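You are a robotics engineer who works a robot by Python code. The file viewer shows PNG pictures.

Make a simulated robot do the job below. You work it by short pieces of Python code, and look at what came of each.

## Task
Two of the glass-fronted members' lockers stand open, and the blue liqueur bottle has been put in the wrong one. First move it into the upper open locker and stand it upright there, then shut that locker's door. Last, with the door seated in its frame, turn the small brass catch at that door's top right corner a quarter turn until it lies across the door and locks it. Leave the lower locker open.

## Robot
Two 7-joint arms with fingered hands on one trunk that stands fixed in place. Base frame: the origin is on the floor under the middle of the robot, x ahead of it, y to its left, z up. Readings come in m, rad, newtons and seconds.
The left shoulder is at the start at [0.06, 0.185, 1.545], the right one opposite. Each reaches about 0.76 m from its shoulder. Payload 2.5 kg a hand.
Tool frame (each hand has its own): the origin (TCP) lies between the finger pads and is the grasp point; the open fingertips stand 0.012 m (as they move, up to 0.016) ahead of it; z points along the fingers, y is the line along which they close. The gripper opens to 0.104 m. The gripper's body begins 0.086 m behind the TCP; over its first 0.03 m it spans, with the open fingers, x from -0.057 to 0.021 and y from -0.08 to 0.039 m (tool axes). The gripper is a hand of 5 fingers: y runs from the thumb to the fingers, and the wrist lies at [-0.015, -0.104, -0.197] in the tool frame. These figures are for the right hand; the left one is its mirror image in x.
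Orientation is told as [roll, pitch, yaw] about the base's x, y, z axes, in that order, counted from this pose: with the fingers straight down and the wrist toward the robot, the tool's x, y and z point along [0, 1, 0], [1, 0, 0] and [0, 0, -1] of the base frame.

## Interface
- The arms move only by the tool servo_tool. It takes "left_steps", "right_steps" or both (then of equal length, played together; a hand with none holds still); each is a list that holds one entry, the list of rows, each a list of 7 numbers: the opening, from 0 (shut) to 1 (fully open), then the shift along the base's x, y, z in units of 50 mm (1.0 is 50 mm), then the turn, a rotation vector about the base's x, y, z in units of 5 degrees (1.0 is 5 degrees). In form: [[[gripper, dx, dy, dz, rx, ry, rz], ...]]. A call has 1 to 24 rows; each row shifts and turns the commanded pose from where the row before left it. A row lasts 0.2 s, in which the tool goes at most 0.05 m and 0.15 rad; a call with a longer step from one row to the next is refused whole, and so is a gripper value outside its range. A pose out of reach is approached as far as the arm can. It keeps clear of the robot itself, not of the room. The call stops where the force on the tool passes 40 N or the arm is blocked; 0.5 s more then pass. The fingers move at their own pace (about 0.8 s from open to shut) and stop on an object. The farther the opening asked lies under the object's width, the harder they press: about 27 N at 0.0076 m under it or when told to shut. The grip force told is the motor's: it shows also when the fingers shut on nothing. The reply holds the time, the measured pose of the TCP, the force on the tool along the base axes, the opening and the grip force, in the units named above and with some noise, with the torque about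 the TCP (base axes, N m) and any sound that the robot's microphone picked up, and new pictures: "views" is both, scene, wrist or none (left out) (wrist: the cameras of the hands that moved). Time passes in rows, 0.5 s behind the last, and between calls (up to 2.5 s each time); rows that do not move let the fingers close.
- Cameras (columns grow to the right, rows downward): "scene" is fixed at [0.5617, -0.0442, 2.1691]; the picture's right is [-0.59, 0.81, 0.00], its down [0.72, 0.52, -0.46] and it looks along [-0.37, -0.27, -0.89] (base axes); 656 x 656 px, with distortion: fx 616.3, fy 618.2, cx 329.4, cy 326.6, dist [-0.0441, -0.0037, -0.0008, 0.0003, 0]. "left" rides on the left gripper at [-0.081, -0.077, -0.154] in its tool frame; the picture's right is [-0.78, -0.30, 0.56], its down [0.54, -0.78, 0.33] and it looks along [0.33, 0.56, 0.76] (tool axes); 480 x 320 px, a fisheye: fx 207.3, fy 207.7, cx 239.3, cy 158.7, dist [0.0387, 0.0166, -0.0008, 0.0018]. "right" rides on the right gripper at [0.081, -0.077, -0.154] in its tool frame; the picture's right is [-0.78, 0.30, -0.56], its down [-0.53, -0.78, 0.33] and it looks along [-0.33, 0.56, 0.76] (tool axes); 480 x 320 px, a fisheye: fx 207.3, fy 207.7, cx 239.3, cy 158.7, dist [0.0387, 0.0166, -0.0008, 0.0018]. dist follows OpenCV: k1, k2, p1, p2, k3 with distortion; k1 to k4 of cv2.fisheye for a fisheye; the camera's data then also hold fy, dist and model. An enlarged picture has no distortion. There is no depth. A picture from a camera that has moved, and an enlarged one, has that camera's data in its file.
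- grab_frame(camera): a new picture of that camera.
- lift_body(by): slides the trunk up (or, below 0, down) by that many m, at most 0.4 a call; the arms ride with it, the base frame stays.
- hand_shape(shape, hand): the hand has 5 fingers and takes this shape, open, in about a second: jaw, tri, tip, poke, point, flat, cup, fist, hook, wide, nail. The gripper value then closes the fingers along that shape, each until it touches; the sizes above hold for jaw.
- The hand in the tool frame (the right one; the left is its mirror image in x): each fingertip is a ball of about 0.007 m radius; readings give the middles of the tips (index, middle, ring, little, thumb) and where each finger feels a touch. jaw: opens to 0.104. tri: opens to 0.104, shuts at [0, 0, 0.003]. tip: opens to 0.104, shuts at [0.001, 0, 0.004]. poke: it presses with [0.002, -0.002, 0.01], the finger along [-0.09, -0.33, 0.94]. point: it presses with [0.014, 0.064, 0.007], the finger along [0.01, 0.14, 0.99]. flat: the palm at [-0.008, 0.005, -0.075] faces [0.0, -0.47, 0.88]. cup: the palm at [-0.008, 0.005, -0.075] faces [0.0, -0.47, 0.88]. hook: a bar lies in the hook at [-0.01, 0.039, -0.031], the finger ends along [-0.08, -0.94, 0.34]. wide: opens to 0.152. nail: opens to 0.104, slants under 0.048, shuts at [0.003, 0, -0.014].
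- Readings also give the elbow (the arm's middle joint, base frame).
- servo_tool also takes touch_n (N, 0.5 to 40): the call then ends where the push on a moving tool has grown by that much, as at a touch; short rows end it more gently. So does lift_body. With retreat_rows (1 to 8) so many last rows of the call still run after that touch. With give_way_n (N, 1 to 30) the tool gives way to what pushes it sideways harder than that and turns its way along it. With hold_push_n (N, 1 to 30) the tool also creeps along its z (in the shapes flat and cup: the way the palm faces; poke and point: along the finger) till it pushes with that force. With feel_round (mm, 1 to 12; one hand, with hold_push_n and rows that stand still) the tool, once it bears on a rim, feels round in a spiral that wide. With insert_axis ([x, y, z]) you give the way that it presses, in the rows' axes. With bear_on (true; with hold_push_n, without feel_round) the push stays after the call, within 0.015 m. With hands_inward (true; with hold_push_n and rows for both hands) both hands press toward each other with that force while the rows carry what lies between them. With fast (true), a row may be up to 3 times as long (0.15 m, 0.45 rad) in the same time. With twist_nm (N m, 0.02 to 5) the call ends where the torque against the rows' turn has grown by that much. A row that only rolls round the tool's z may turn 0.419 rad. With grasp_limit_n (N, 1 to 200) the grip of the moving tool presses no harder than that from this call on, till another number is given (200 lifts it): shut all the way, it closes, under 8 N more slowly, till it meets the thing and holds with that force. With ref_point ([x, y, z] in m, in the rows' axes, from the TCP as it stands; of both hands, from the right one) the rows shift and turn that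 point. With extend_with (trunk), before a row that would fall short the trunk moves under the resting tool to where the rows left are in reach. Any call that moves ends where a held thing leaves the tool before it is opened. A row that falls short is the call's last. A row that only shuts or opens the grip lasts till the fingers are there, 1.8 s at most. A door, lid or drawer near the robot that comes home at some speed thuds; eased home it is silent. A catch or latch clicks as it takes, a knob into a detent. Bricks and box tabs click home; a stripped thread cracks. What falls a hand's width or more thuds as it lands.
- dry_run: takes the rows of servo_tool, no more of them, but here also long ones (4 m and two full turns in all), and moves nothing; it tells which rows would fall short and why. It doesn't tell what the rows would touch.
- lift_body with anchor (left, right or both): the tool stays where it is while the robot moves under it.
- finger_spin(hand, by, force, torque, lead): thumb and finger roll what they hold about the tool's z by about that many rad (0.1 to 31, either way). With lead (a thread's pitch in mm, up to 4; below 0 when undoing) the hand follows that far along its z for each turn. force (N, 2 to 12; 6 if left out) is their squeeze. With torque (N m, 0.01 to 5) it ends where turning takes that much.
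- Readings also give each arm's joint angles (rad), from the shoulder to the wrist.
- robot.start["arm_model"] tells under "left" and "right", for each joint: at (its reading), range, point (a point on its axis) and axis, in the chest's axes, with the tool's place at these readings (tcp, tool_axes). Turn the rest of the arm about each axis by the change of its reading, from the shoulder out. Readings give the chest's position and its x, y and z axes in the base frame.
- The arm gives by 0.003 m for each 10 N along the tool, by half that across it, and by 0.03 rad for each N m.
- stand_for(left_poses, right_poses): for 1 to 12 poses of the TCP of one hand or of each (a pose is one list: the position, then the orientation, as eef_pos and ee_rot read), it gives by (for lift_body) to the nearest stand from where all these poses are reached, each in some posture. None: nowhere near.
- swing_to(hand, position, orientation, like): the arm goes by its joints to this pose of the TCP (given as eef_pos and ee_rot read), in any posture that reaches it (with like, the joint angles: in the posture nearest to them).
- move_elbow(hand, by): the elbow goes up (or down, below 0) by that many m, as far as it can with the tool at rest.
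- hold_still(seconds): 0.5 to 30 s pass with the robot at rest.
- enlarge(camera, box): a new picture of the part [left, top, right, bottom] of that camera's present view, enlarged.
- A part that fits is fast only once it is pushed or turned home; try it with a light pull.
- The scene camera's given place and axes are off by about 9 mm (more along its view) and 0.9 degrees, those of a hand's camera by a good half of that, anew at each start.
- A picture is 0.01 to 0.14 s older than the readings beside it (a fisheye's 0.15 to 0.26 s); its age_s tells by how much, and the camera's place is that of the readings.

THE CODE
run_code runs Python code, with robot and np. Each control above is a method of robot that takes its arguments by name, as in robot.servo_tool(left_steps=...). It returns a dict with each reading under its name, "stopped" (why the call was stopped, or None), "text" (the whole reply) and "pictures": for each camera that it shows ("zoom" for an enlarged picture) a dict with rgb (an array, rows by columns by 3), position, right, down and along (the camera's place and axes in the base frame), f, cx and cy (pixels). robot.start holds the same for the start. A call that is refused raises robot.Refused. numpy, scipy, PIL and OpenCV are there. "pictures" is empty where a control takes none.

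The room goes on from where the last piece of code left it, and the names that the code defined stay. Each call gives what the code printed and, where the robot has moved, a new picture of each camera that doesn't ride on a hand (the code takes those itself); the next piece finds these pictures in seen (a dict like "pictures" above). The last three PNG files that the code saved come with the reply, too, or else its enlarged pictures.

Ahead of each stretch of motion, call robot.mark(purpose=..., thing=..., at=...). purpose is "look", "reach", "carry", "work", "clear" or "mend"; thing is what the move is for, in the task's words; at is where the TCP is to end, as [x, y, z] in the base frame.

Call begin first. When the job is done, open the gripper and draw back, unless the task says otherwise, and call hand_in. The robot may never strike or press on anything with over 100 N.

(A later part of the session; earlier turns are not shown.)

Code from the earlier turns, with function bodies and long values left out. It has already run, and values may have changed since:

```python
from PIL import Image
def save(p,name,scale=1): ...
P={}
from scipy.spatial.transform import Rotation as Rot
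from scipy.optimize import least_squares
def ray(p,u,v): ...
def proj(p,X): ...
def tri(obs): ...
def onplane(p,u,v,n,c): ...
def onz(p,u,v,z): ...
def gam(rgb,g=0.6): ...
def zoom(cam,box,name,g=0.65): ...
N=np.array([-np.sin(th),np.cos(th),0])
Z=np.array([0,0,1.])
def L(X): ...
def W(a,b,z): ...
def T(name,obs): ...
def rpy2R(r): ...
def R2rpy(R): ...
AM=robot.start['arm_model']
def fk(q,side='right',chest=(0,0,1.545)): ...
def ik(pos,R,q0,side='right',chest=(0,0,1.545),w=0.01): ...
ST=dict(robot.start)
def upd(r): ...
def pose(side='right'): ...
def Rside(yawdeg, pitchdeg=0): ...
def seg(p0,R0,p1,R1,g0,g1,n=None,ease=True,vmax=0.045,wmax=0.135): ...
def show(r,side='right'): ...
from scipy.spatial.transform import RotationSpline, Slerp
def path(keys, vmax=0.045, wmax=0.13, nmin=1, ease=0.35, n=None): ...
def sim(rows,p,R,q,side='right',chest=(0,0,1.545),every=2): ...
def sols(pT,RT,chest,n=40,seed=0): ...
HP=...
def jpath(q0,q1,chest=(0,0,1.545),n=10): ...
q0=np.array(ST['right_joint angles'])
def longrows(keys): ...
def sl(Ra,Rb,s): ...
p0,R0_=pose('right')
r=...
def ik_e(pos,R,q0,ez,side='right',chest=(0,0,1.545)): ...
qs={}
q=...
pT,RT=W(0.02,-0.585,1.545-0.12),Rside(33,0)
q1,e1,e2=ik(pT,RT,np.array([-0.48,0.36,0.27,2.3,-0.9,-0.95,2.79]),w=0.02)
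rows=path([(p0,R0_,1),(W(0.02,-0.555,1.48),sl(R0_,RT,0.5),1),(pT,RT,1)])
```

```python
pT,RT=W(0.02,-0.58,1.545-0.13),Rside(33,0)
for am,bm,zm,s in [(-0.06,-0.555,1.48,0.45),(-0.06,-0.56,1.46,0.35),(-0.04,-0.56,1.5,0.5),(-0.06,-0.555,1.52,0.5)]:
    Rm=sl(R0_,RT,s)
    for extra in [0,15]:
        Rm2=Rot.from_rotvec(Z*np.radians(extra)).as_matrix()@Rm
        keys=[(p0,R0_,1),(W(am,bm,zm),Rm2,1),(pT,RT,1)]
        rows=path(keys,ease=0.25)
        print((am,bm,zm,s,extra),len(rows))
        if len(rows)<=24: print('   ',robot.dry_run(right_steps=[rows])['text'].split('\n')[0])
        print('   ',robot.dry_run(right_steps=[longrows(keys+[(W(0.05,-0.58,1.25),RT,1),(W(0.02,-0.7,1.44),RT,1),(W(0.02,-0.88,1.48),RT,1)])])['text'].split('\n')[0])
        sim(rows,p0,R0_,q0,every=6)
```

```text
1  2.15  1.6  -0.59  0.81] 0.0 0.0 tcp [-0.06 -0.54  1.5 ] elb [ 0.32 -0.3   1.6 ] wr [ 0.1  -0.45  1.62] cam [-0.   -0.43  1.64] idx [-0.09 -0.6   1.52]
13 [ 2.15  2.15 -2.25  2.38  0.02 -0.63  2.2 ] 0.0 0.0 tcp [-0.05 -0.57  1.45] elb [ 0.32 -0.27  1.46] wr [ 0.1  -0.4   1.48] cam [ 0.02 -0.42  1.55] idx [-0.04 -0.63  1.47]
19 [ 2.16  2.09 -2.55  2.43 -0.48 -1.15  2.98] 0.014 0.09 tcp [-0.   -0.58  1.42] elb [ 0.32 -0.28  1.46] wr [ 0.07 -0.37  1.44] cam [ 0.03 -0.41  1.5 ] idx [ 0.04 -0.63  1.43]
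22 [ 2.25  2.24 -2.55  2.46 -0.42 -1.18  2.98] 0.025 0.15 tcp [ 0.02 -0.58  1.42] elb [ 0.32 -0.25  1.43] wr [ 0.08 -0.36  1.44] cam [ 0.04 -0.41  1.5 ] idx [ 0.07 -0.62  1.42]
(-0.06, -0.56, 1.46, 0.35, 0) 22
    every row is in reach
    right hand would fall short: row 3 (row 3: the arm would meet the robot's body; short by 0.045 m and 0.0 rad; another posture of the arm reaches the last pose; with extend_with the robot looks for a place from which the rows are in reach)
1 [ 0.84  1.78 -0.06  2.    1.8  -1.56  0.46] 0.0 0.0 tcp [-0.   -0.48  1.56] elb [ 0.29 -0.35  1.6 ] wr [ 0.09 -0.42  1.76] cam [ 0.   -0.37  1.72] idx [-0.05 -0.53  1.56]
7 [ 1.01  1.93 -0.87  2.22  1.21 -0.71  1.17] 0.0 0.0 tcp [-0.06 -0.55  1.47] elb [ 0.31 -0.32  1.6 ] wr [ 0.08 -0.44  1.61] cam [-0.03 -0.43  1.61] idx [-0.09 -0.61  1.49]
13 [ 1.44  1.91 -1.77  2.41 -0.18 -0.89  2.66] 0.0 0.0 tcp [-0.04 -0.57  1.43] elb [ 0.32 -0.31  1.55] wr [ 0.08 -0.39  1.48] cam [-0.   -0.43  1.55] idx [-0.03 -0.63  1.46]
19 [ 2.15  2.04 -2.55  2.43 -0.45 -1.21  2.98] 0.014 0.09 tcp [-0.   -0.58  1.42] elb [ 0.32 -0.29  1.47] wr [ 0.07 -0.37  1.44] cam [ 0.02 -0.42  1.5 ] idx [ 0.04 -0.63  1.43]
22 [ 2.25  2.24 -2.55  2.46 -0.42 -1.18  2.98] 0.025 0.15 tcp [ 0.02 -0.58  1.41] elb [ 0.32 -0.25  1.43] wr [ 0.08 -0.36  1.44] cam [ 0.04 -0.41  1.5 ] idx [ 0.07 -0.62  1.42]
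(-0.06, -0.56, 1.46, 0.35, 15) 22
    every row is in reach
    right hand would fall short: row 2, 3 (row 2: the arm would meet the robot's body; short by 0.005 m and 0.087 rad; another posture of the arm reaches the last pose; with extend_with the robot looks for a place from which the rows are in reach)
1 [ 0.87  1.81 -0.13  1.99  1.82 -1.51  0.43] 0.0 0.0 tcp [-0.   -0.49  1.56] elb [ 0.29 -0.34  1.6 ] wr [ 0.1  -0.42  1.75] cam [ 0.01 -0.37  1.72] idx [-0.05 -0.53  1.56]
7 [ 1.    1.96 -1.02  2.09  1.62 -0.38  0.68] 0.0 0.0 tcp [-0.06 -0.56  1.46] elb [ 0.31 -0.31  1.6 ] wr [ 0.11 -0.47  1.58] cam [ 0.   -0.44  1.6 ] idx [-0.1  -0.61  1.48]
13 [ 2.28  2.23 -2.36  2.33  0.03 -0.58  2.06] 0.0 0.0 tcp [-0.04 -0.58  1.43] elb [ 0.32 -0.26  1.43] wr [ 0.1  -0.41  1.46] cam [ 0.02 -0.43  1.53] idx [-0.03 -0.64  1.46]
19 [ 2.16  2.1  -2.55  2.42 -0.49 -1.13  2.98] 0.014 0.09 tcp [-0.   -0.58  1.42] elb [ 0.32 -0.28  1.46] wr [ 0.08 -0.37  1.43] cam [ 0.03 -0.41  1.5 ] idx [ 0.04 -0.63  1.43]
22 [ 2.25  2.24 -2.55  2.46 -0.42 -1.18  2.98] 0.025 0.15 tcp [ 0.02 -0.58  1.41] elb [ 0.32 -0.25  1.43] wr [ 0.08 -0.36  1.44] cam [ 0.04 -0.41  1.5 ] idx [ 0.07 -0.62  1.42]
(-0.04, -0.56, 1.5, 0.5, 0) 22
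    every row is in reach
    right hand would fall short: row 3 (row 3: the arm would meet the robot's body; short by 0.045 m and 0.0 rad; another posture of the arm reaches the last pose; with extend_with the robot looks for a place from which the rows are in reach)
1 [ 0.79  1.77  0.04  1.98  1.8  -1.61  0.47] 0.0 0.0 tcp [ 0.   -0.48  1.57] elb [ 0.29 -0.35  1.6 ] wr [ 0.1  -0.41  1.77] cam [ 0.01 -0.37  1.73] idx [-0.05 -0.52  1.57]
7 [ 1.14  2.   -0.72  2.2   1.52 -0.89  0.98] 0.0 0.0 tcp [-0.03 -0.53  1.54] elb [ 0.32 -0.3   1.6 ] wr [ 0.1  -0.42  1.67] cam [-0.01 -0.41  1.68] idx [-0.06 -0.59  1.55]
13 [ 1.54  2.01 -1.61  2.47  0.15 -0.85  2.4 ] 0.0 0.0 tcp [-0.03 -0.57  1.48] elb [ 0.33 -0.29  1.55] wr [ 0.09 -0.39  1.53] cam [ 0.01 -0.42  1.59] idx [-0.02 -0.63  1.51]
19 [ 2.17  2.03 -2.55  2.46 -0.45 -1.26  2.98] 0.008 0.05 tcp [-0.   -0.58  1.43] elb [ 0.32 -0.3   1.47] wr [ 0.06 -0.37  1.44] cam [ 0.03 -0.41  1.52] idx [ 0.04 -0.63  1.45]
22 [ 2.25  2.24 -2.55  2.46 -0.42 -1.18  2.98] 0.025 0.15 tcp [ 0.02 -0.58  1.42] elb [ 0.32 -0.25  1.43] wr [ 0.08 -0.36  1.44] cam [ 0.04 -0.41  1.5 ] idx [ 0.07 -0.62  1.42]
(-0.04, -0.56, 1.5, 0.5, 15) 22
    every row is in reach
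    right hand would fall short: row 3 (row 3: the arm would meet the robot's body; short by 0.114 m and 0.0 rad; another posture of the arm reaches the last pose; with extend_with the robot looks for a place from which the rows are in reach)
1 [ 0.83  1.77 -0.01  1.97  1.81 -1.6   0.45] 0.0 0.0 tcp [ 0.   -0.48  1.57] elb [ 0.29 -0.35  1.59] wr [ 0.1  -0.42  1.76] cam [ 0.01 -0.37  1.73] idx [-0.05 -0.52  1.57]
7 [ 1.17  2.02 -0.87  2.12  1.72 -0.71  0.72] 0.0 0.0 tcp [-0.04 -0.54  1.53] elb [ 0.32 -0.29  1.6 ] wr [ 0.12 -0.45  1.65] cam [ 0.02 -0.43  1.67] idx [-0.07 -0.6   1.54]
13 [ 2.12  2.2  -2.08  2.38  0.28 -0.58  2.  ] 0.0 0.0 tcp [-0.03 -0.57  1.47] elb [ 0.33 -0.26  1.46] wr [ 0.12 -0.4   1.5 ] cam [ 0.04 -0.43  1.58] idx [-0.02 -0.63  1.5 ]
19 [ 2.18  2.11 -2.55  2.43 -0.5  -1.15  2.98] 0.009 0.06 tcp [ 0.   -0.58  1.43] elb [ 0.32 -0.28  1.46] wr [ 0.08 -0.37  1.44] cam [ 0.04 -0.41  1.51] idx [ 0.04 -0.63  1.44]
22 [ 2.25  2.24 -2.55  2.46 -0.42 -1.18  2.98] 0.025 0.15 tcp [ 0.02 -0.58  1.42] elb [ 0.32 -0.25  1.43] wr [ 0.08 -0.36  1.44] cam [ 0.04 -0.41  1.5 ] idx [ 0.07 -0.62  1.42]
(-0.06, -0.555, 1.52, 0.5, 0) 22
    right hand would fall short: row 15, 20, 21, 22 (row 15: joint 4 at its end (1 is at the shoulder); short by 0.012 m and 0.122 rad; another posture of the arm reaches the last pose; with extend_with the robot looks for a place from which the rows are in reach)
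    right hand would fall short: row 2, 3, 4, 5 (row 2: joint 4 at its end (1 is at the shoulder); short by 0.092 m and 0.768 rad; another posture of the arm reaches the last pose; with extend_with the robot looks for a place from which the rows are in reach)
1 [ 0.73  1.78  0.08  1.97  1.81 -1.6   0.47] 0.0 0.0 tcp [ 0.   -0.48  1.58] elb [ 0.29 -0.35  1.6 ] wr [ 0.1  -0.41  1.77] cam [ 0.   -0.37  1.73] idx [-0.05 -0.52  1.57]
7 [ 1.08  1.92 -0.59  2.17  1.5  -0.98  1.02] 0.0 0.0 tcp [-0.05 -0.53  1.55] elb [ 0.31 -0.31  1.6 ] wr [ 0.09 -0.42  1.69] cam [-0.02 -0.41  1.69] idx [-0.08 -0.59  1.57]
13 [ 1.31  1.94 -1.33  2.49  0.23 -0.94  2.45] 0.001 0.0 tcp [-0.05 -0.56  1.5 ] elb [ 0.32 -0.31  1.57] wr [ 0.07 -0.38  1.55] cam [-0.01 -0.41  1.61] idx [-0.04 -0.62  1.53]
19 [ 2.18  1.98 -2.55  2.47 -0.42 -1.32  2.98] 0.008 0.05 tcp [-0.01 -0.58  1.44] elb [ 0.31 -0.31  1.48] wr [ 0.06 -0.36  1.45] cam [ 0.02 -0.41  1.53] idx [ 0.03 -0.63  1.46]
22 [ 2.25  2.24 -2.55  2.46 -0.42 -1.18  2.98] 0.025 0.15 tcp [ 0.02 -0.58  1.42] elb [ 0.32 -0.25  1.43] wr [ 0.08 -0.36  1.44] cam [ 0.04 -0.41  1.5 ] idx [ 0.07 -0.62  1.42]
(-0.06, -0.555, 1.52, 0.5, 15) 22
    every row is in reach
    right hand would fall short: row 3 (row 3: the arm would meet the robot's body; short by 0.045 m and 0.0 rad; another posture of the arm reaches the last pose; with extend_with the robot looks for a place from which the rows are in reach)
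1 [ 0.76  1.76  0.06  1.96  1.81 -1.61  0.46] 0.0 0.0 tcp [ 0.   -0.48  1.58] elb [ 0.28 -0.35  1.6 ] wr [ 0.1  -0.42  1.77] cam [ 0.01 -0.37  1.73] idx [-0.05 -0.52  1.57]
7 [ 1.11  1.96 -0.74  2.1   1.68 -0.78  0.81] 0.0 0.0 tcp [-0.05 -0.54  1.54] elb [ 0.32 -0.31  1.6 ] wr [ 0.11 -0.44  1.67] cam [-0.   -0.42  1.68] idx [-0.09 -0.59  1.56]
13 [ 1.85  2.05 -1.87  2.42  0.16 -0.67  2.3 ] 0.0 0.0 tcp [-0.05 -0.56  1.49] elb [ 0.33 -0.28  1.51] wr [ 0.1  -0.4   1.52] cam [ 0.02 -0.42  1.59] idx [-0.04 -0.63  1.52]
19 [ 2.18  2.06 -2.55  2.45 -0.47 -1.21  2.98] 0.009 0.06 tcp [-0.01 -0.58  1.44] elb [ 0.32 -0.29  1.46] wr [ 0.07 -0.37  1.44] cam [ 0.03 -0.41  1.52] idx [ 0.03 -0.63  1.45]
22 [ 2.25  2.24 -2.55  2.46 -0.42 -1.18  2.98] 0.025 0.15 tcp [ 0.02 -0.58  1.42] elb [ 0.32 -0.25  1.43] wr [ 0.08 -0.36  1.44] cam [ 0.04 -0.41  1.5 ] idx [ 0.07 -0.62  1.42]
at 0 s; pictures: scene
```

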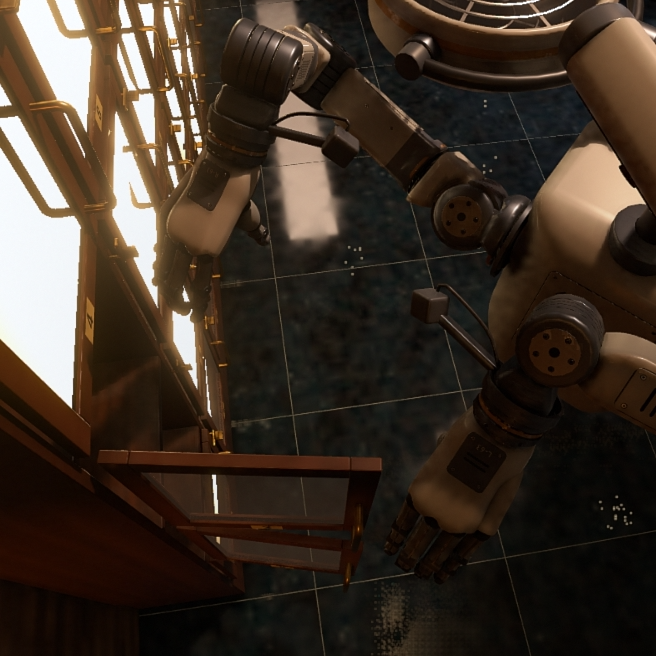

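```python
def clear(q0,q1,chest=(0,0,1.545)):
    am,bm,dev=9,9,0
    pa,pb=fk(q0,chest=chest)[0],fk(q1,chest=chest)[0]
    for s in np.linspace(0,1,16):
        q=q0+(q1-q0)*s; p,R,pts=fk(q,chest=chest); h=np.array([L(p+R@x) for x in HP])
        am=min(am,h[:,0].min()); bm=min(bm,h[:,1].min())
    return am,bm
res=[]
for a in [0.02,0.07]:
 for b in [-0.5,-0.55]:
  for dz in [0.18,0.26]:
   for yaw in [20,32]:
    for pit in [0,20]:
     for br,qi in [(-1,[-0.4,0.2,0.3,2.3,-0.7,-0.8,2.4]),(1,[-0.4,0.3,0.3,2.3,2.3,0.9,-0.4])]:
        q1,e1,e2=ik(W(a,b,1.545-dz),Rside(yaw,pit),np.array(qi),w=0.02)
        if e1>0.002: continue
        am,bm=clear(q0,q1); res.append((min(am+0.17,bm+0.665),(a,b,dz,yaw,pit,br),round(am,3),round(bm,3),q1.round(2)))
res.sort(key=lambda x:-x[0])
for r in res[:16]: print(r)
```

```text
(np.float64(0.02788679077853462), (0.02, -0.55, 0.18, 32, 20, -1), np.float64(-0.13), np.float64(-0.637), array([-0.36,  0.2 ,  0.36,  2.49, -0.46, -1.24,  2.24]))
(np.float64(0.02241392014521859), (0.07, -0.5, 0.26, 32, 20, -1), np.float64(-0.136), np.float64(-0.643), array([-0.76, -0.01,  0.4 ,  2.41, -0.64, -0.76,  2.53]))
(np.float64(0.017593795594885053), (0.02, -0.5, 0.26, 32, 20, -1), np.float64(-0.145), np.float64(-0.647), array([-0.62, -0.05,  0.24,  2.39, -0.8 , -0.88,  2.49]))
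(np.float64(0.014530217618140773), (0.07, -0.55, 0.18, 20, 20, -1), np.float64(-0.116), np.float64(-0.65), array([-0.33,  0.12,  0.41,  2.49, -0.62, -1.31,  2.2 ]))
(np.float64(0.01261315786696482), (0.07, -0.5, 0.26, 20, 20, -1), np.float64(-0.133), np.float64(-0.652), array([-0.6 , -0.12,  0.29,  2.39, -0.93, -0.98,  2.52]))
(np.float64(0.007742040112059478), (0.02, -0.55, 0.18, 20, 20, -1), np.float64(-0.135), np.float64(-0.657), array([-0.17,  0.02,  0.24,  2.43, -0.82, -1.34,  2.15]))
(np.float64(0.0052382778666403285), (0.02, -0.5, 0.26, 20, 20, -1), np.float64(-0.142), np.float64(-0.66), array([-0.47, -0.15,  0.14,  2.32, -1.08, -1.07,  2.51]))
(np.float64(0.0027827046190310734), (0.07, -0.5, 0.18, 32, 0, -1), np.float64(-0.149), np.float64(-0.662), array([-0.67, -0.27,  0.52,  2.44, -1.02, -0.38,  2.7 ]))
(np.float64(0.0005757533453780717), (0.02, -0.5, 0.18, 32, 0, -1), np.float64(-0.143), np.float64(-0.664), array([-0.65, -0.05,  0.22,  2.42, -1.25, -0.73,  2.84]))
(np.float64(1.1546243922078148e-06), (0.07, -0.55, 0.26, 32, 20, -1), np.float64(-0.122), np.float64(-0.665), array([-0.61,  0.14,  0.46,  2.29, -0.51, -0.83,  2.47]))
(np.float64(-0.0014388084388003985), (0.02, -0.55, 0.26, 32, 20, -1), np.float64(-0.135), np.float64(-0.666), array([-0.46,  0.08,  0.32,  2.27, -0.64, -0.93,  2.43]))
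(np.float64(-0.005117087338123882), (0.07, -0.5, 0.18, 20, 0, -1), np.float64(-0.128), np.float64(-0.67), array([-0.65, -0.07,  0.24,  2.42, -1.32, -0.9 ,  2.89]))
(np.float64(-0.011140451274477936), (0.02, -0.5, 0.18, 20, 0, -1), np.float64(-0.132), np.float64(-0.676), array([-0.51, -0.04,  0.06,  2.35, -1.42, -1.05,  2.83]))
(np.float64(-0.01475750071965598), (0.07, -0.55, 0.26, 20, 20, -1), np.float64(-0.121), np.float64(-0.68), array([-0.44,  0.01,  0.37,  2.27, -0.79, -1.02,  2.44]))
(np.float64(-0.02035421855506303), (0.02, -0.55, 0.26, 20, 20, -1), np.float64(-0.132), np.float64(-0.685), array([-0.31, -0.05,  0.24,  2.21, -0.94, -1.09,  2.44]))
(np.float64(-0.02292636003357762), (0.02, -0.55, 0.18, 32, 0, -1), np.float64(-0.139), np.float64(-0.688), array([-0.46, -0.01,  0.34,  2.3 , -1.04, -0.68,  2.67]))
at 0 s; pictures: none, as the robot has not moved
```

```python
pl,Rl=pose('left')
for bT,dz in [(-0.57,0.13),(-0.57,0.15),(-0.575,0.13)]:
  for am,bm,zm,s in [(-0.05,-0.545,1.48,0.45),(-0.06,-0.55,1.46,0.35),(-0.04,-0.545,1.46,0.4)]:
    pT,RT=W(0.02,bT,1.545-dz),Rside(33,0)
    keys=[(p0,R0_,1),(W(am,bm,zm),sl(R0_,RT,s),1),(pT,RT,1)]
    rows=path(keys,ease=0.25)
    lrows=path([(pl,Rl,1),(pl+[0.0,0.24,-0.04],Rl,1)],n=14); lrows+= [[1,0,0,0,0,0,0]]*(len(rows)-len(lrows))
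    r=robot.dry_run(right_steps=[rows],left_steps=[lrows])
    print((bT,dz,am,bm,zm,s),len(rows),[l for l in r['text'].split('\n') if 'fingertips' not in l])
```

```text
(-0.57, 0.13, -0.05, -0.545, 1.48, 0.45) 22 ['right hand would fall short: row 14, 20, 21, 22 (row 14: joint 4 at its end (1 is at the shoulder); short by 0.008 m and 0.122 rad; another posture of the arm reaches the last pose; with extend_with the robot looks for a place from which the rows are in reach)']
(-0.57, 0.13, -0.06, -0.55, 1.46, 0.35) 22 ['every row is in reach']
(-0.57, 0.13, -0.04, -0.545, 1.46, 0.4) 22 ['every row is in reach']
(-0.57, 0.15, -0.05, -0.545, 1.48, 0.45) 22 ['every row is in reach']
(-0.57, 0.15, -0.06, -0.55, 1.46, 0.35) 22 ['every row is in reach']
(-0.57, 0.15, -0.04, -0.545, 1.46, 0.4) 22 ['every row is in reach']
(-0.575, 0.13, -0.05, -0.545, 1.48, 0.45) 22 ['every row is in reach']
(-0.575, 0.13, -0.06, -0.55, 1.46, 0.35) 22 ['every row is in reach']
(-0.575, 0.13, -0.04, -0.545, 1.46, 0.4) 22 ['every row is in reach']
at 0 s; pictures: scene
```

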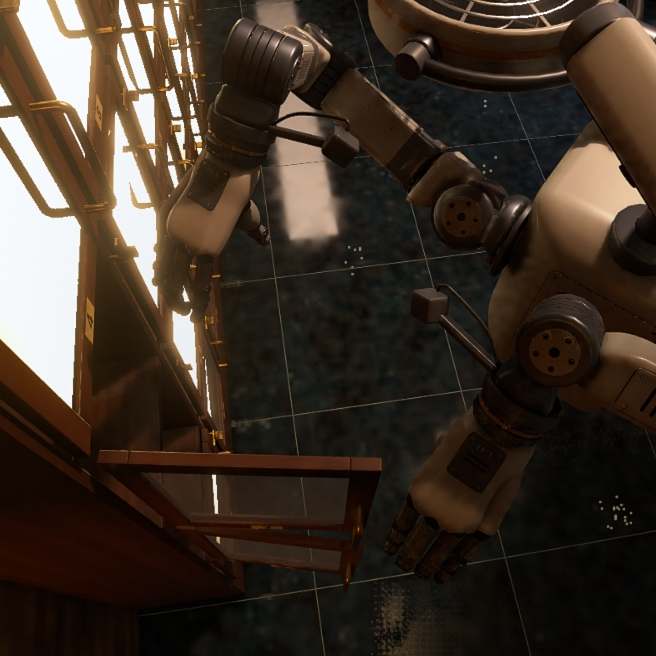

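```python
pT,RT=W(0.02,-0.57,1.545-0.15),Rside(33,0)
keys=[(p0,R0_,1),(W(-0.04,-0.545,1.46),sl(R0_,RT,0.4),1),(pT,RT,1)]
rows=path(keys,ease=0.25)
lrows=path([(pl,Rl,1),(pl+[0.0,0.24,-0.04],Rl,1)],n=14); lrows+= [[1,0,0,0,0,0,0]]*(len(rows)-len(lrows))
robot.mark(purpose='reach',thing='blue liqueur bottle',at=[float(v) for v in pT])
r=robot.servo_tool(right_steps=[rows],left_steps=[lrows]); show(r); show(r,'left')
def grab(cam,name,scale=2,g=0.7):
    r=upd(robot.grab_frame(camera=cam)); p=r['pictures'][cam]; P[name]=p
    im=Image.fromarray(gam(p['rgb'],g)); im.resize((int(im.width*scale),int(im.height*scale)),Image.LANCZOS).save(name+'.png'); return p
grab('right','r1');
```

```text
stopped None | L [ 0.0213 -0.5691  1.3947] rpy [1.57, 0.003, -1.798] F(L) [-0.3576 -0.2053 -1.    ] T [-0.03, -0.02, 0.02] gap 0.1041 gf 0.1
 q [-0.342, -0.03, 0.454, 2.349, -0.747, -0.66, 2.342] elbow L [ 0.1382 -0.1246  1.2825] chest [-0.0006, 0.0008, 1.5441]
  > left joints allow a turn about the tool's z of: [0.698, -5.411]
  > right joints allow a turn about the tool's z of: [1.92, -0.175]
stopped None | L [-0.4119 -0.1214  1.4965] rpy [0.0, 0.0, -0.002] F(L) [-0.7124 -0.2692 -0.6   ] T [-0.04, 0.0, 0.02] gap 0.1038 gf 0.0
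 q [2.299, 1.196, -1.705, 2.246, -1.583, 1.506, -2.093] elbow L [-0.4057  0.2041  1.6195] chest [-0.0006, 0.0008, 1.5441]
  > left joints allow a turn about the tool's z of: [0.698, -5.411]
  > right joints allow a turn about the tool's z of: [1.92, -0.175]
at 7 s; pictures: scene, r1.png
```

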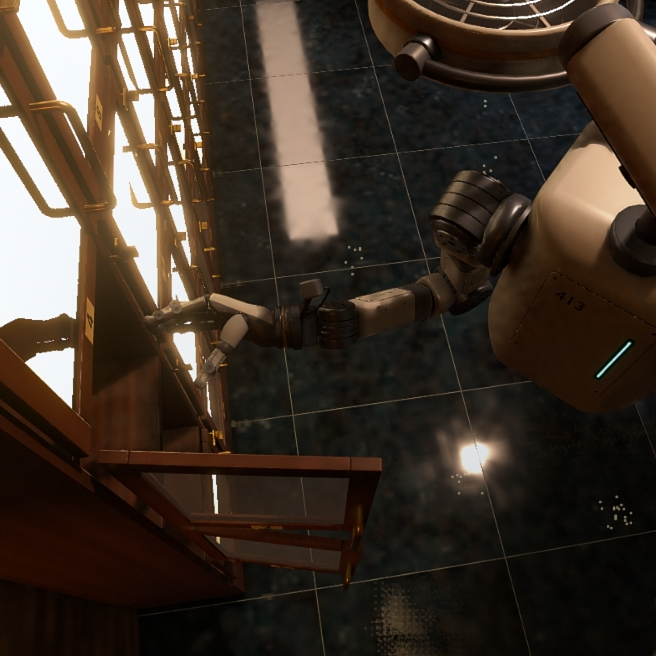

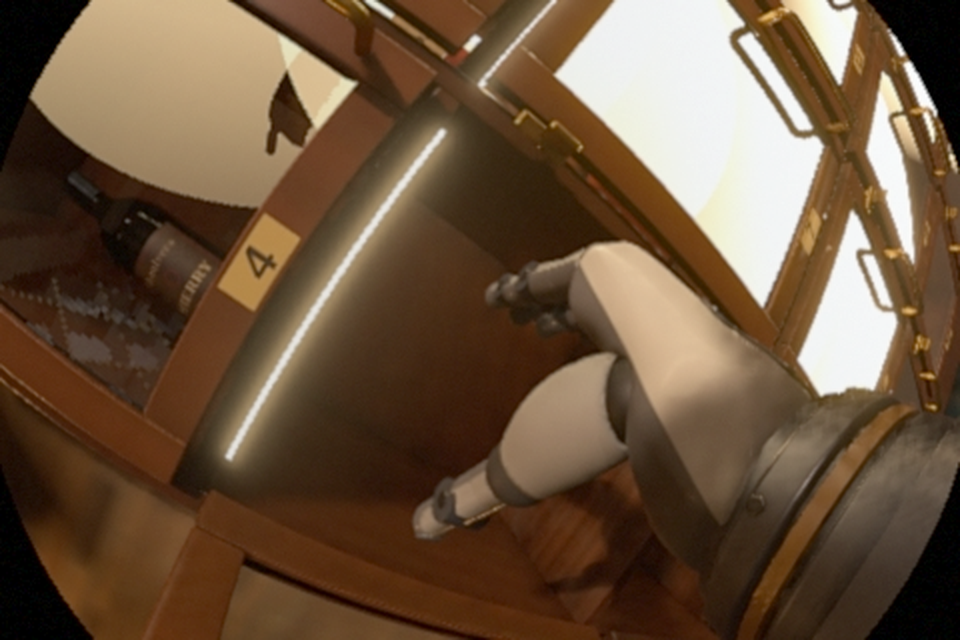

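```python
zoom('right',[245,35,305,95],'r1_catch',0.8)
zoom('scene',[130,280,250,400],'s1_hand',0.7)
tips1=np.array(ST['right_fingertips']); pose1=pose()
robot.mark(purpose='reach',thing='blue liqueur bottle',at=[float(v) for v in W(0.02,-0.57,0.765)])
r=robot.lift_body(by=-0.33); show(r)
grab('right','r2');
```

```text
r1_catch (480, 480, 3) {'position': array([ 0.2454, -0.314 ,  1.475 ]), 'right': array([-0.6091, -0.1611, -0.7766]), 'down': array([ 0.4987,  0.6835, -0.533 ]), 'along': array([ 0.6166, -0.712 , -0.336 ]), 'f': 1291.0, 'cx': -14.5, 'cy': 886.8, 'age_s': 0.21}
s1_hand (656, 656, 3) {'position': array([ 0.5617, -0.0442,  2.1691]), 'right': array([-0.5888,  0.8083,  0.    ]), 'down': array([ 0.7177,  0.5229, -0.4599]), 'along': array([-0.3717, -0.2708, -0.888 ]), 'f': 3339.7, 'cx': 1086.7, 'cy': 254.8, 'age_s': 0.108}
stopped None | L [ 0.0211 -0.5685  1.0662] rpy [1.571, 0.001, -1.798] F(L) [ 0.1414 -0.0027  0.2   ] T [0.0, 0.04, 0.0] gap 0.1041 gf 0.1
 q [-0.342, -0.028, 0.456, 2.349, -0.749, -0.658, 2.342] elbow L [ 0.1378 -0.126   0.9547] chest [0.0009, -0.0001, 1.2146]
at 12 s; pictures: scene, r1_catch.png, s1_hand.png, r2.png
```

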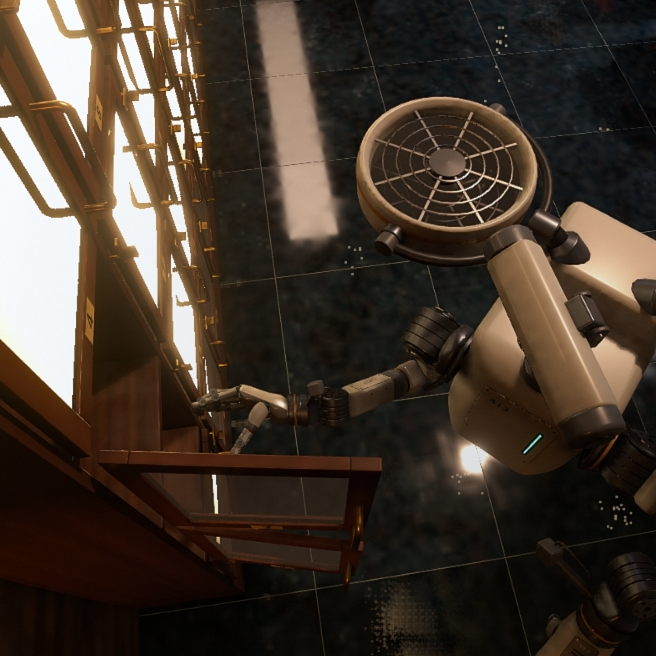

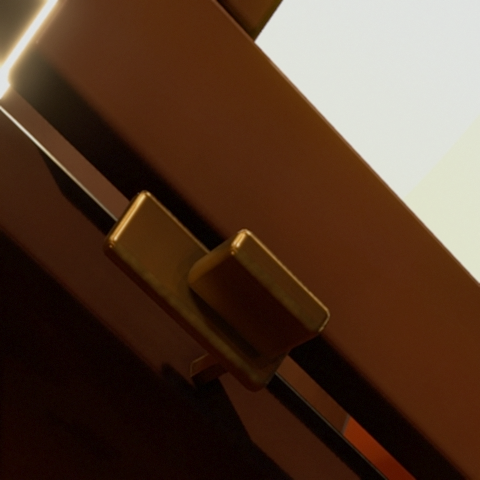

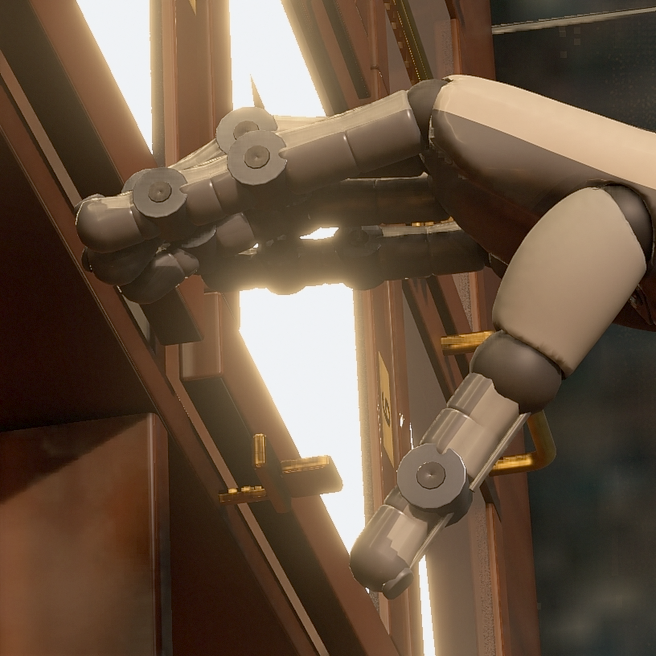

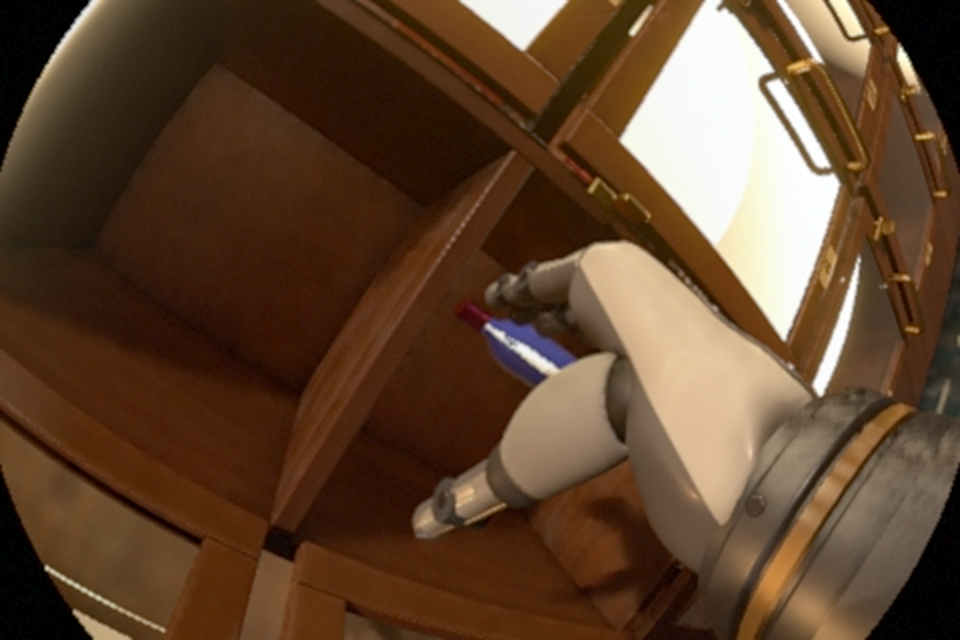

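```python
zoom('right',[220,130,300,210],'r2_b',0.7)
zoom('right',[110,50,310,290],'r2_sh',0.6)
r=robot.lift_body(by=-0.30); show(r)
grab('right','r3');
```

```text
r2_b (480, 480, 3) {'position': array([ 0.2455, -0.3138,  1.1471]), 'right': array([-0.6077, -0.1629, -0.7773]), 'down': array([ 0.4998,  0.6822, -0.5337]), 'along': array([ 0.6172, -0.7128, -0.3332]), 'f': 1197.2, 'cx': 113.6, 'cy': 170.8, 'age_s': 0.188}
r2_sh (480, 480, 3) {'position': array([ 0.2455, -0.3138,  1.1471]), 'right': array([-0.6077, -0.1629, -0.7773]), 'down': array([ 0.4998,  0.6822, -0.5337]), 'along': array([ 0.6172, -0.7128, -0.3332]), 'f': 326.9, 'cx': 306.5, 'cy': 211.8, 'age_s': 0.188}
stopped None | L [ 0.021  -0.5682  0.765 ] rpy [1.571, 0.001, -1.798] F(L) [-0.2216 -0.4908 -0.1   ] T [-0.02, 0.0, 0.02] gap 0.1041 gf 0.0
 q [-0.342, -0.037, 0.456, 2.342, -0.757, -0.646, 2.347] elbow L [ 0.1361 -0.1225  0.6589] chest [-0.0012, -0.0009, 0.918]
at 16 s; pictures: scene, r2_b.png, r2_sh.png, r3.png
```

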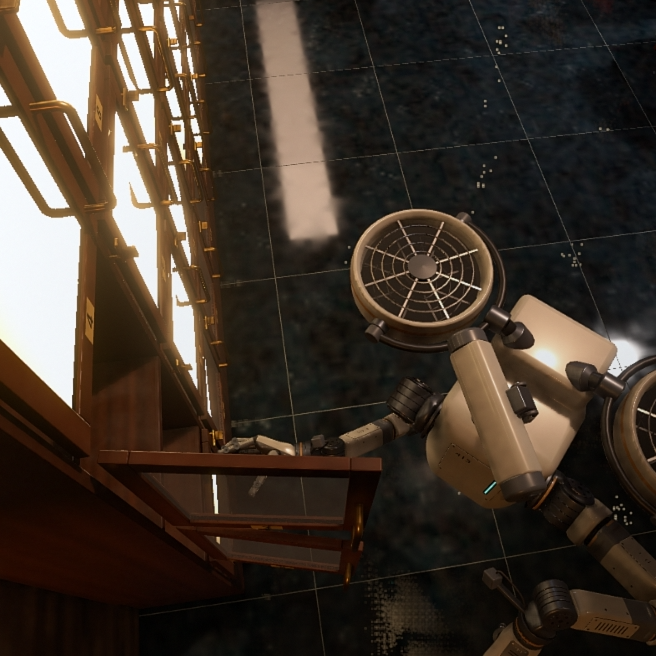

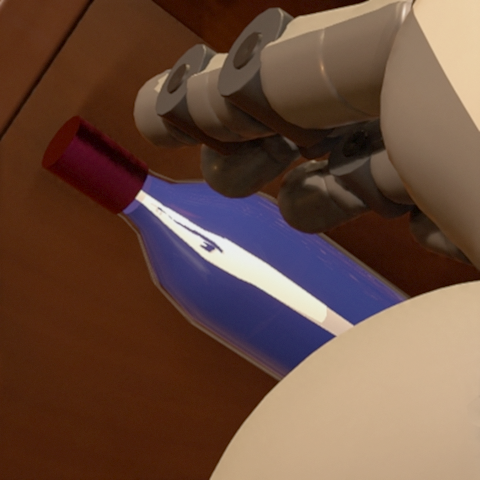

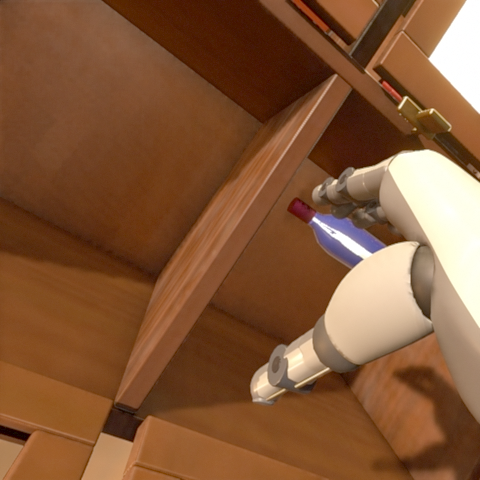

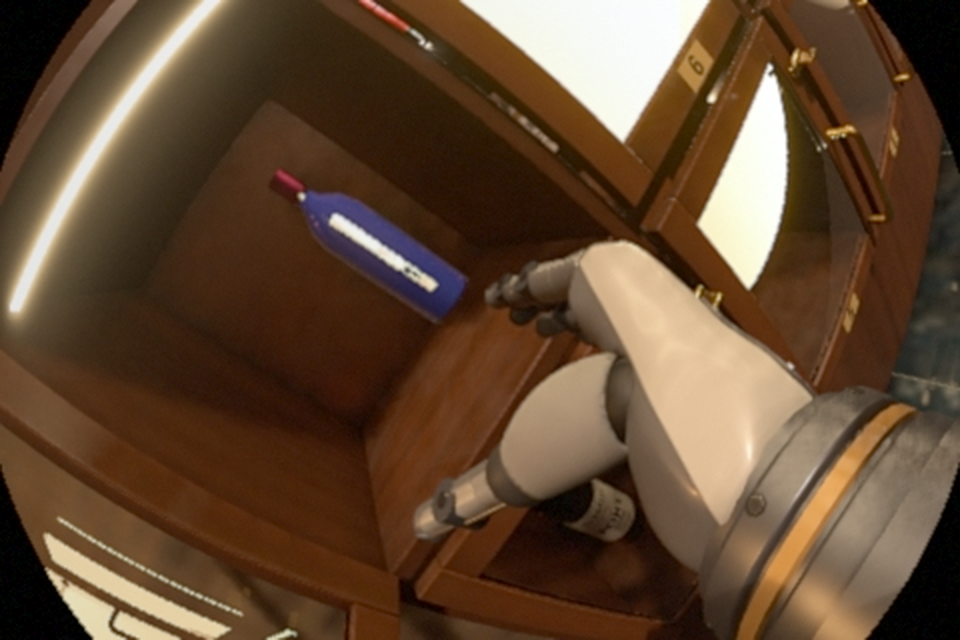

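```python
zoom('right',[128,70,243,185],'r3_b',0.7)
zoom('right',[120,40,340,300],'r3_sh',0.55)
```

```text
r3_b (480, 480, 3) {'position': array([ 0.2454, -0.3137,  0.8466]), 'right': array([-0.6081, -0.1633, -0.7769]), 'down': array([ 0.499 ,  0.6825, -0.534 ]), 'along': array([ 0.6175, -0.7124, -0.3336]), 'f': 748.8, 'cx': 465.9, 'cy': 373.1, 'age_s': 0.188}
r3_sh (480, 480, 3) {'position': array([ 0.2454, -0.3137,  0.8466]), 'right': array([-0.6081, -0.1633, -0.7769]), 'down': array([ 0.499 ,  0.6825, -0.534 ]), 'along': array([ 0.6175, -0.7124, -0.3336]), 'f': 301.6, 'cx': 260.6, 'cy': 213.0, 'age_s': 0.188}
at 16 s; pictures: r3_b.png, r3_sh.png
```

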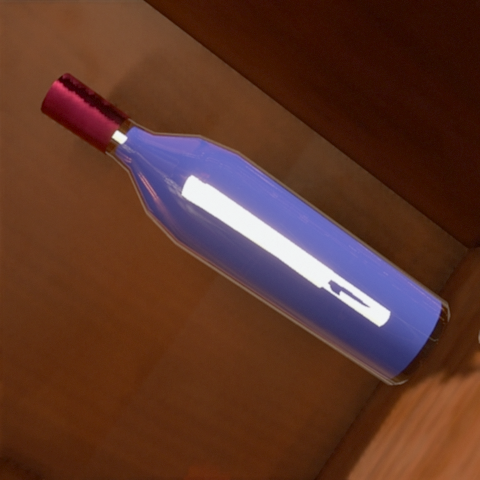

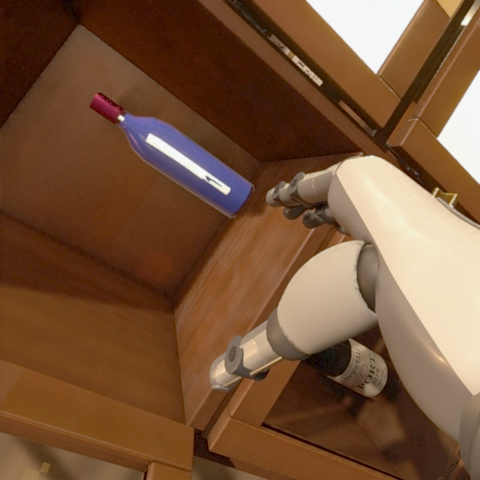

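```python
Xc=T('cap top',[(P['r2_b'],61,142),(P['r3_b'],53,92)])
T('cap bottom edge R',[(P['r2_b'],149,170),(P['r3_b'],129,118)])
T('cap bottom edge L',[(P['r2_b'],116,215),(P['r3_b'],104,152)])
T('lower back left corner',[(P['r2_sh'],340,372),(P['r3_sh'],174,302)])
T('lower back top right',[(P['r2'],482/2,247/2),(P['r3'],272/2,100/2)])
T('upper shelf front right top',[(P['r2_sh'],335,73),(P['zr3'],343,377),(P['z2'],300,372)])
T('upper shelf front left top',[(P['r2_sh'],116,402),(P['zr3'],246,58),(P['z5'],220,414)])
T('catch wing top corner',[(P['r1_catch'],243,232),(P['z4'],378,295),(P['zr_260'],157,213)])
T('catch wing bottom corner',[(P['r1_catch'],327,318),(P['z4'],425,392),(P['zr_260'],109,207)])
T('catch bar top',[(P['r1_catch'],126,219),(P['z4'],186,243),(P['zr_260'],234,186)])
b0=L(Xc)[1]
for uv in [(451,318),(402,385),(436,345),(196,134),(146,210),(243,156),(180,246)]:
    print(uv,L(onplane(P['r3_b'],*uv,N,b0)))
for uv in [(174,302),(258,163),(186,425),(200,432)]:
    print(uv,L(onz(P['r3_sh'],*uv,0.59)),L(onplane(P['r3_sh'],*uv,N,-0.69)))
for nm,u,v in [('index',104,222),('thumb',378,562)]:
    i=0 if nm=='index' else 4
    X=pose1[0]+pose1[1]@tips1[i]; print(nm,proj(P['s1_hand'],X),(u,v))
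```

```text
cap top [ 0.6037 -0.724   0.9846] L [ 0.067  -0.9403  0.9846] [0.0006 0.0006]
cap bottom edge R [ 0.5911 -0.7299  0.9413] L [ 0.0801 -0.9358  0.9413] [0.0011 0.0011]
cap bottom edge L [ 0.6117 -0.7124  0.9421] L [ 0.0532 -0.9375  0.9421] [0.0011 0.0011]
lower back left corner [ 0.7843 -0.58    0.6928] L [-0.163  -0.9618  0.6928] [0. 0.]
lower back top right [ 0.5063 -0.7224  1.0247] L [ 0.1361 -0.8716  1.0247] [0.0015 0.0015]
upper shelf front right top [ 0.3447 -0.5993  1.0936] L [ 0.1672 -0.6708  1.0936] [0.0045 0.0125 0.0122]
upper shelf front left top [ 0.5761 -0.3765  1.0916] L [-0.1541 -0.6708  1.0916] [0.0072 0.0149 0.0118]
catch wing top corner [ 0.305  -0.5826  1.4167] L [ 0.1842 -0.6313  1.4167] [0.0039 0.0053 0.007 ]
catch wing bottom corner [ 0.305  -0.5832  1.3928] L [ 0.1847 -0.6317  1.3928] [0.0039 0.0051 0.0072]
catch bar top [ 0.3204 -0.5974  1.4336] L [ 0.1833 -0.6526  1.4336] [0.0038 0.0047 0.0072]
(451, 318) [ 0.0971 -0.9403  0.6883]
(402, 385) [ 0.0344 -0.9403  0.6911]
(436, 345) [ 0.0738 -0.9403  0.6863]
(196, 134) [ 0.0983 -0.9403  0.9046]
(146, 210) [ 0.0382 -0.9403  0.9031]
(243, 156) [ 0.1047 -0.9403  0.8732]
(180, 246) [ 0.0306 -0.9403  0.8736]
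(174, 302) [-0.2991 -1.3397  0.59  ] [-0.0651 -0.69    0.7667]
(258, 163) [ 0.237  -1.4385  0.59  ] [ 0.096  -0.69    0.7743]
(186, 425) [-0.2933 -0.8501  0.59  ] [-0.1755 -0.69    0.6805]
(200, 432) [-0.2619 -0.8033  0.59  ] [-0.1777 -0.69    0.6614]
index [167.9357 202.199 ] (104, 222)
thumb [437.0413 520.93  ] (378, 562)
at 16 s; pictures: none, as the robot has not moved
```

```python
from PIL import ImageDraw
tl=[]
for i in range(8):
    r=upd(robot.grab_frame(camera='right')); tl.append(r['right_fingertips'])
tl=np.array(tl); tips=tl.mean(0); print(tips,tl.std(0).max())
pose3=pose()
def overlay(name,pts,out,rad=None):
    p=P[name]; im=Image.fromarray(gam(p['rgb'],0.7)).resize((p['rgb'].shape[1]*2,p['rgb'].shape[0]*2),Image.LANCZOS); d=ImageDraw.Draw(im)
    for X in pts:
        u,v=(proj(p,X)+0.5)*2; rr=3 if rad is None else 2*rad*p['f']/((X-p['position'])@p['along'])
        d.ellipse([u-rr,v-rr,u+rr,v+rr],outline=(0,255,0))
    im.save(out)
zoom('right',[235,120,295,180],'r3_i'); zoom('right',[195,225,255,285],'r3_t')
tw=[pose3[0]+pose3[1]@t for t in tips]
overlay('r3_i',tw,'o1.png',0.007); overlay('r3_t',tw,'o2.png',0.007)
pc,Rc=pose()
for yaw in [28,30]:
  for b in [-0.91,-0.92,-0.925,-0.93,-0.94]:
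    keys=[(pc,Rc,1)]+[(W(0.06,bb,0.918),Rside(yaw),1) for bb in (-0.75,-0.85,-0.89,b)]
    print(yaw,b,robot.dry_run(right_steps=[longrows(keys)])['text'].split('\n')[0])
```

```text
Traceback (most recent call last):
  File "code22", line 5, in <module>
    r=upd(robot.grab_frame(camera='right')); tl.append(r['right_fingertips'])
                                                       ~^^^^^^^^^^^^^^^^^^^^
KeyError: 'right_fingertips'
at 16 s; pictures: none, as the robot has not moved
```

```python
tips=(np.array(ST['right_fingertips'])+tips1+np.array(robot.start['right_fingertips']))/3; print(tips)
pose3=pose()
def overlay(name,pts,out,rad=None):
    p=P[name]; im=Image.fromarray(gam(p['rgb'],0.7)).resize((p['rgb'].shape[1]*2,p['rgb'].shape[0]*2),Image.LANCZOS); d=ImageDraw.Draw(im)
    for X in pts:
        u,v=(proj(p,X)+0.5)*2; rr=3 if rad is None else 2*rad*p['f']/((X-p['position'])@p['along'])
        d.ellipse([u-rr,v-rr,u+rr,v+rr],outline=(0,255,0))
    im.save(out)
zoom('right',[235,120,295,180],'r3_i'); zoom('right',[195,225,255,285],'r3_t')
tw=[pose3[0]+pose3[1]@t for t in tips]
overlay('r3_i',tw,'o1.png',0.007); overlay('r3_t',tw,'o2.png',0.007)
pc,Rc=pose()
for yaw in [28,30]:
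  for b in [-0.91,-0.92,-0.925,-0.93,-0.94]:
    keys=[(pc,Rc,1)]+[(W(0.06,bb,0.918),Rside(yaw),1) for bb in (-0.75,-0.85,-0.89,b)]
    print(yaw,b,robot.dry_run(right_steps=[longrows(keys)])['text'].split('\n')[0])
```

```text
[[ 0.006   0.0578  0.0026]
 [-0.0112  0.0587  0.0036]
 [-0.0285  0.0583 -0.0001]
 [-0.0422  0.0557 -0.0194]
 [ 0.     -0.059   0.0017]]
r3_i (480, 480, 3) {'position': array([ 0.2454, -0.3137,  0.8466]), 'right': array([-0.6081, -0.1633, -0.7769]), 'down': array([ 0.499 ,  0.6825, -0.534 ]), 'along': array([ 0.6175, -0.7124, -0.3336]), 'f': 1608.8, 'cx': 33.6, 'cy': 310.1, 'age_s': 0.188}
r3_t (480, 480, 3) {'position': array([ 0.2454, -0.3137,  0.8466]), 'right': array([-0.6081, -0.1633, -0.7769]), 'down': array([ 0.499 ,  0.6825, -0.534 ]), 'along': array([ 0.6175, -0.7124, -0.3336]), 'f': 1324.2, 'cx': 344.4, 'cy': -436.9, 'age_s': 0.188}
28 -0.91 every row is in reach
28 -0.92 every row is in reach
28 -0.925 every row is in reach
28 -0.93 right hand would fall short: row 4 (row 4: the arm is stretched; short by 0.004 m and 0.0 rad; no clear posture reaches the last pose from here; with extend_with the robot looks for a place from which the rows are in reach)
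28 -0.94 right hand would fall short: row 4 (row 4: the arm is stretched; short by 0.014 m and 0.0 rad; no clear posture reaches the last pose from here; with extend_with the robot looks for a place from which the rows are in reach)
30 -0.91 every row is in reach
30 -0.92 every row is in reach
30 -0.925 every row is in reach
30 -0.93 every row is in reach
30 -0.94 right hand would fall short: row 4 (row 4: the arm is stretched; short by 0.012 m and 0.0 rad; no clear posture reaches the last pose from here; with extend_with the robot looks for a place from which the rows are in reach)
at 16 s; pictures: scene, r3_t.png, o1.png, o2.png
```

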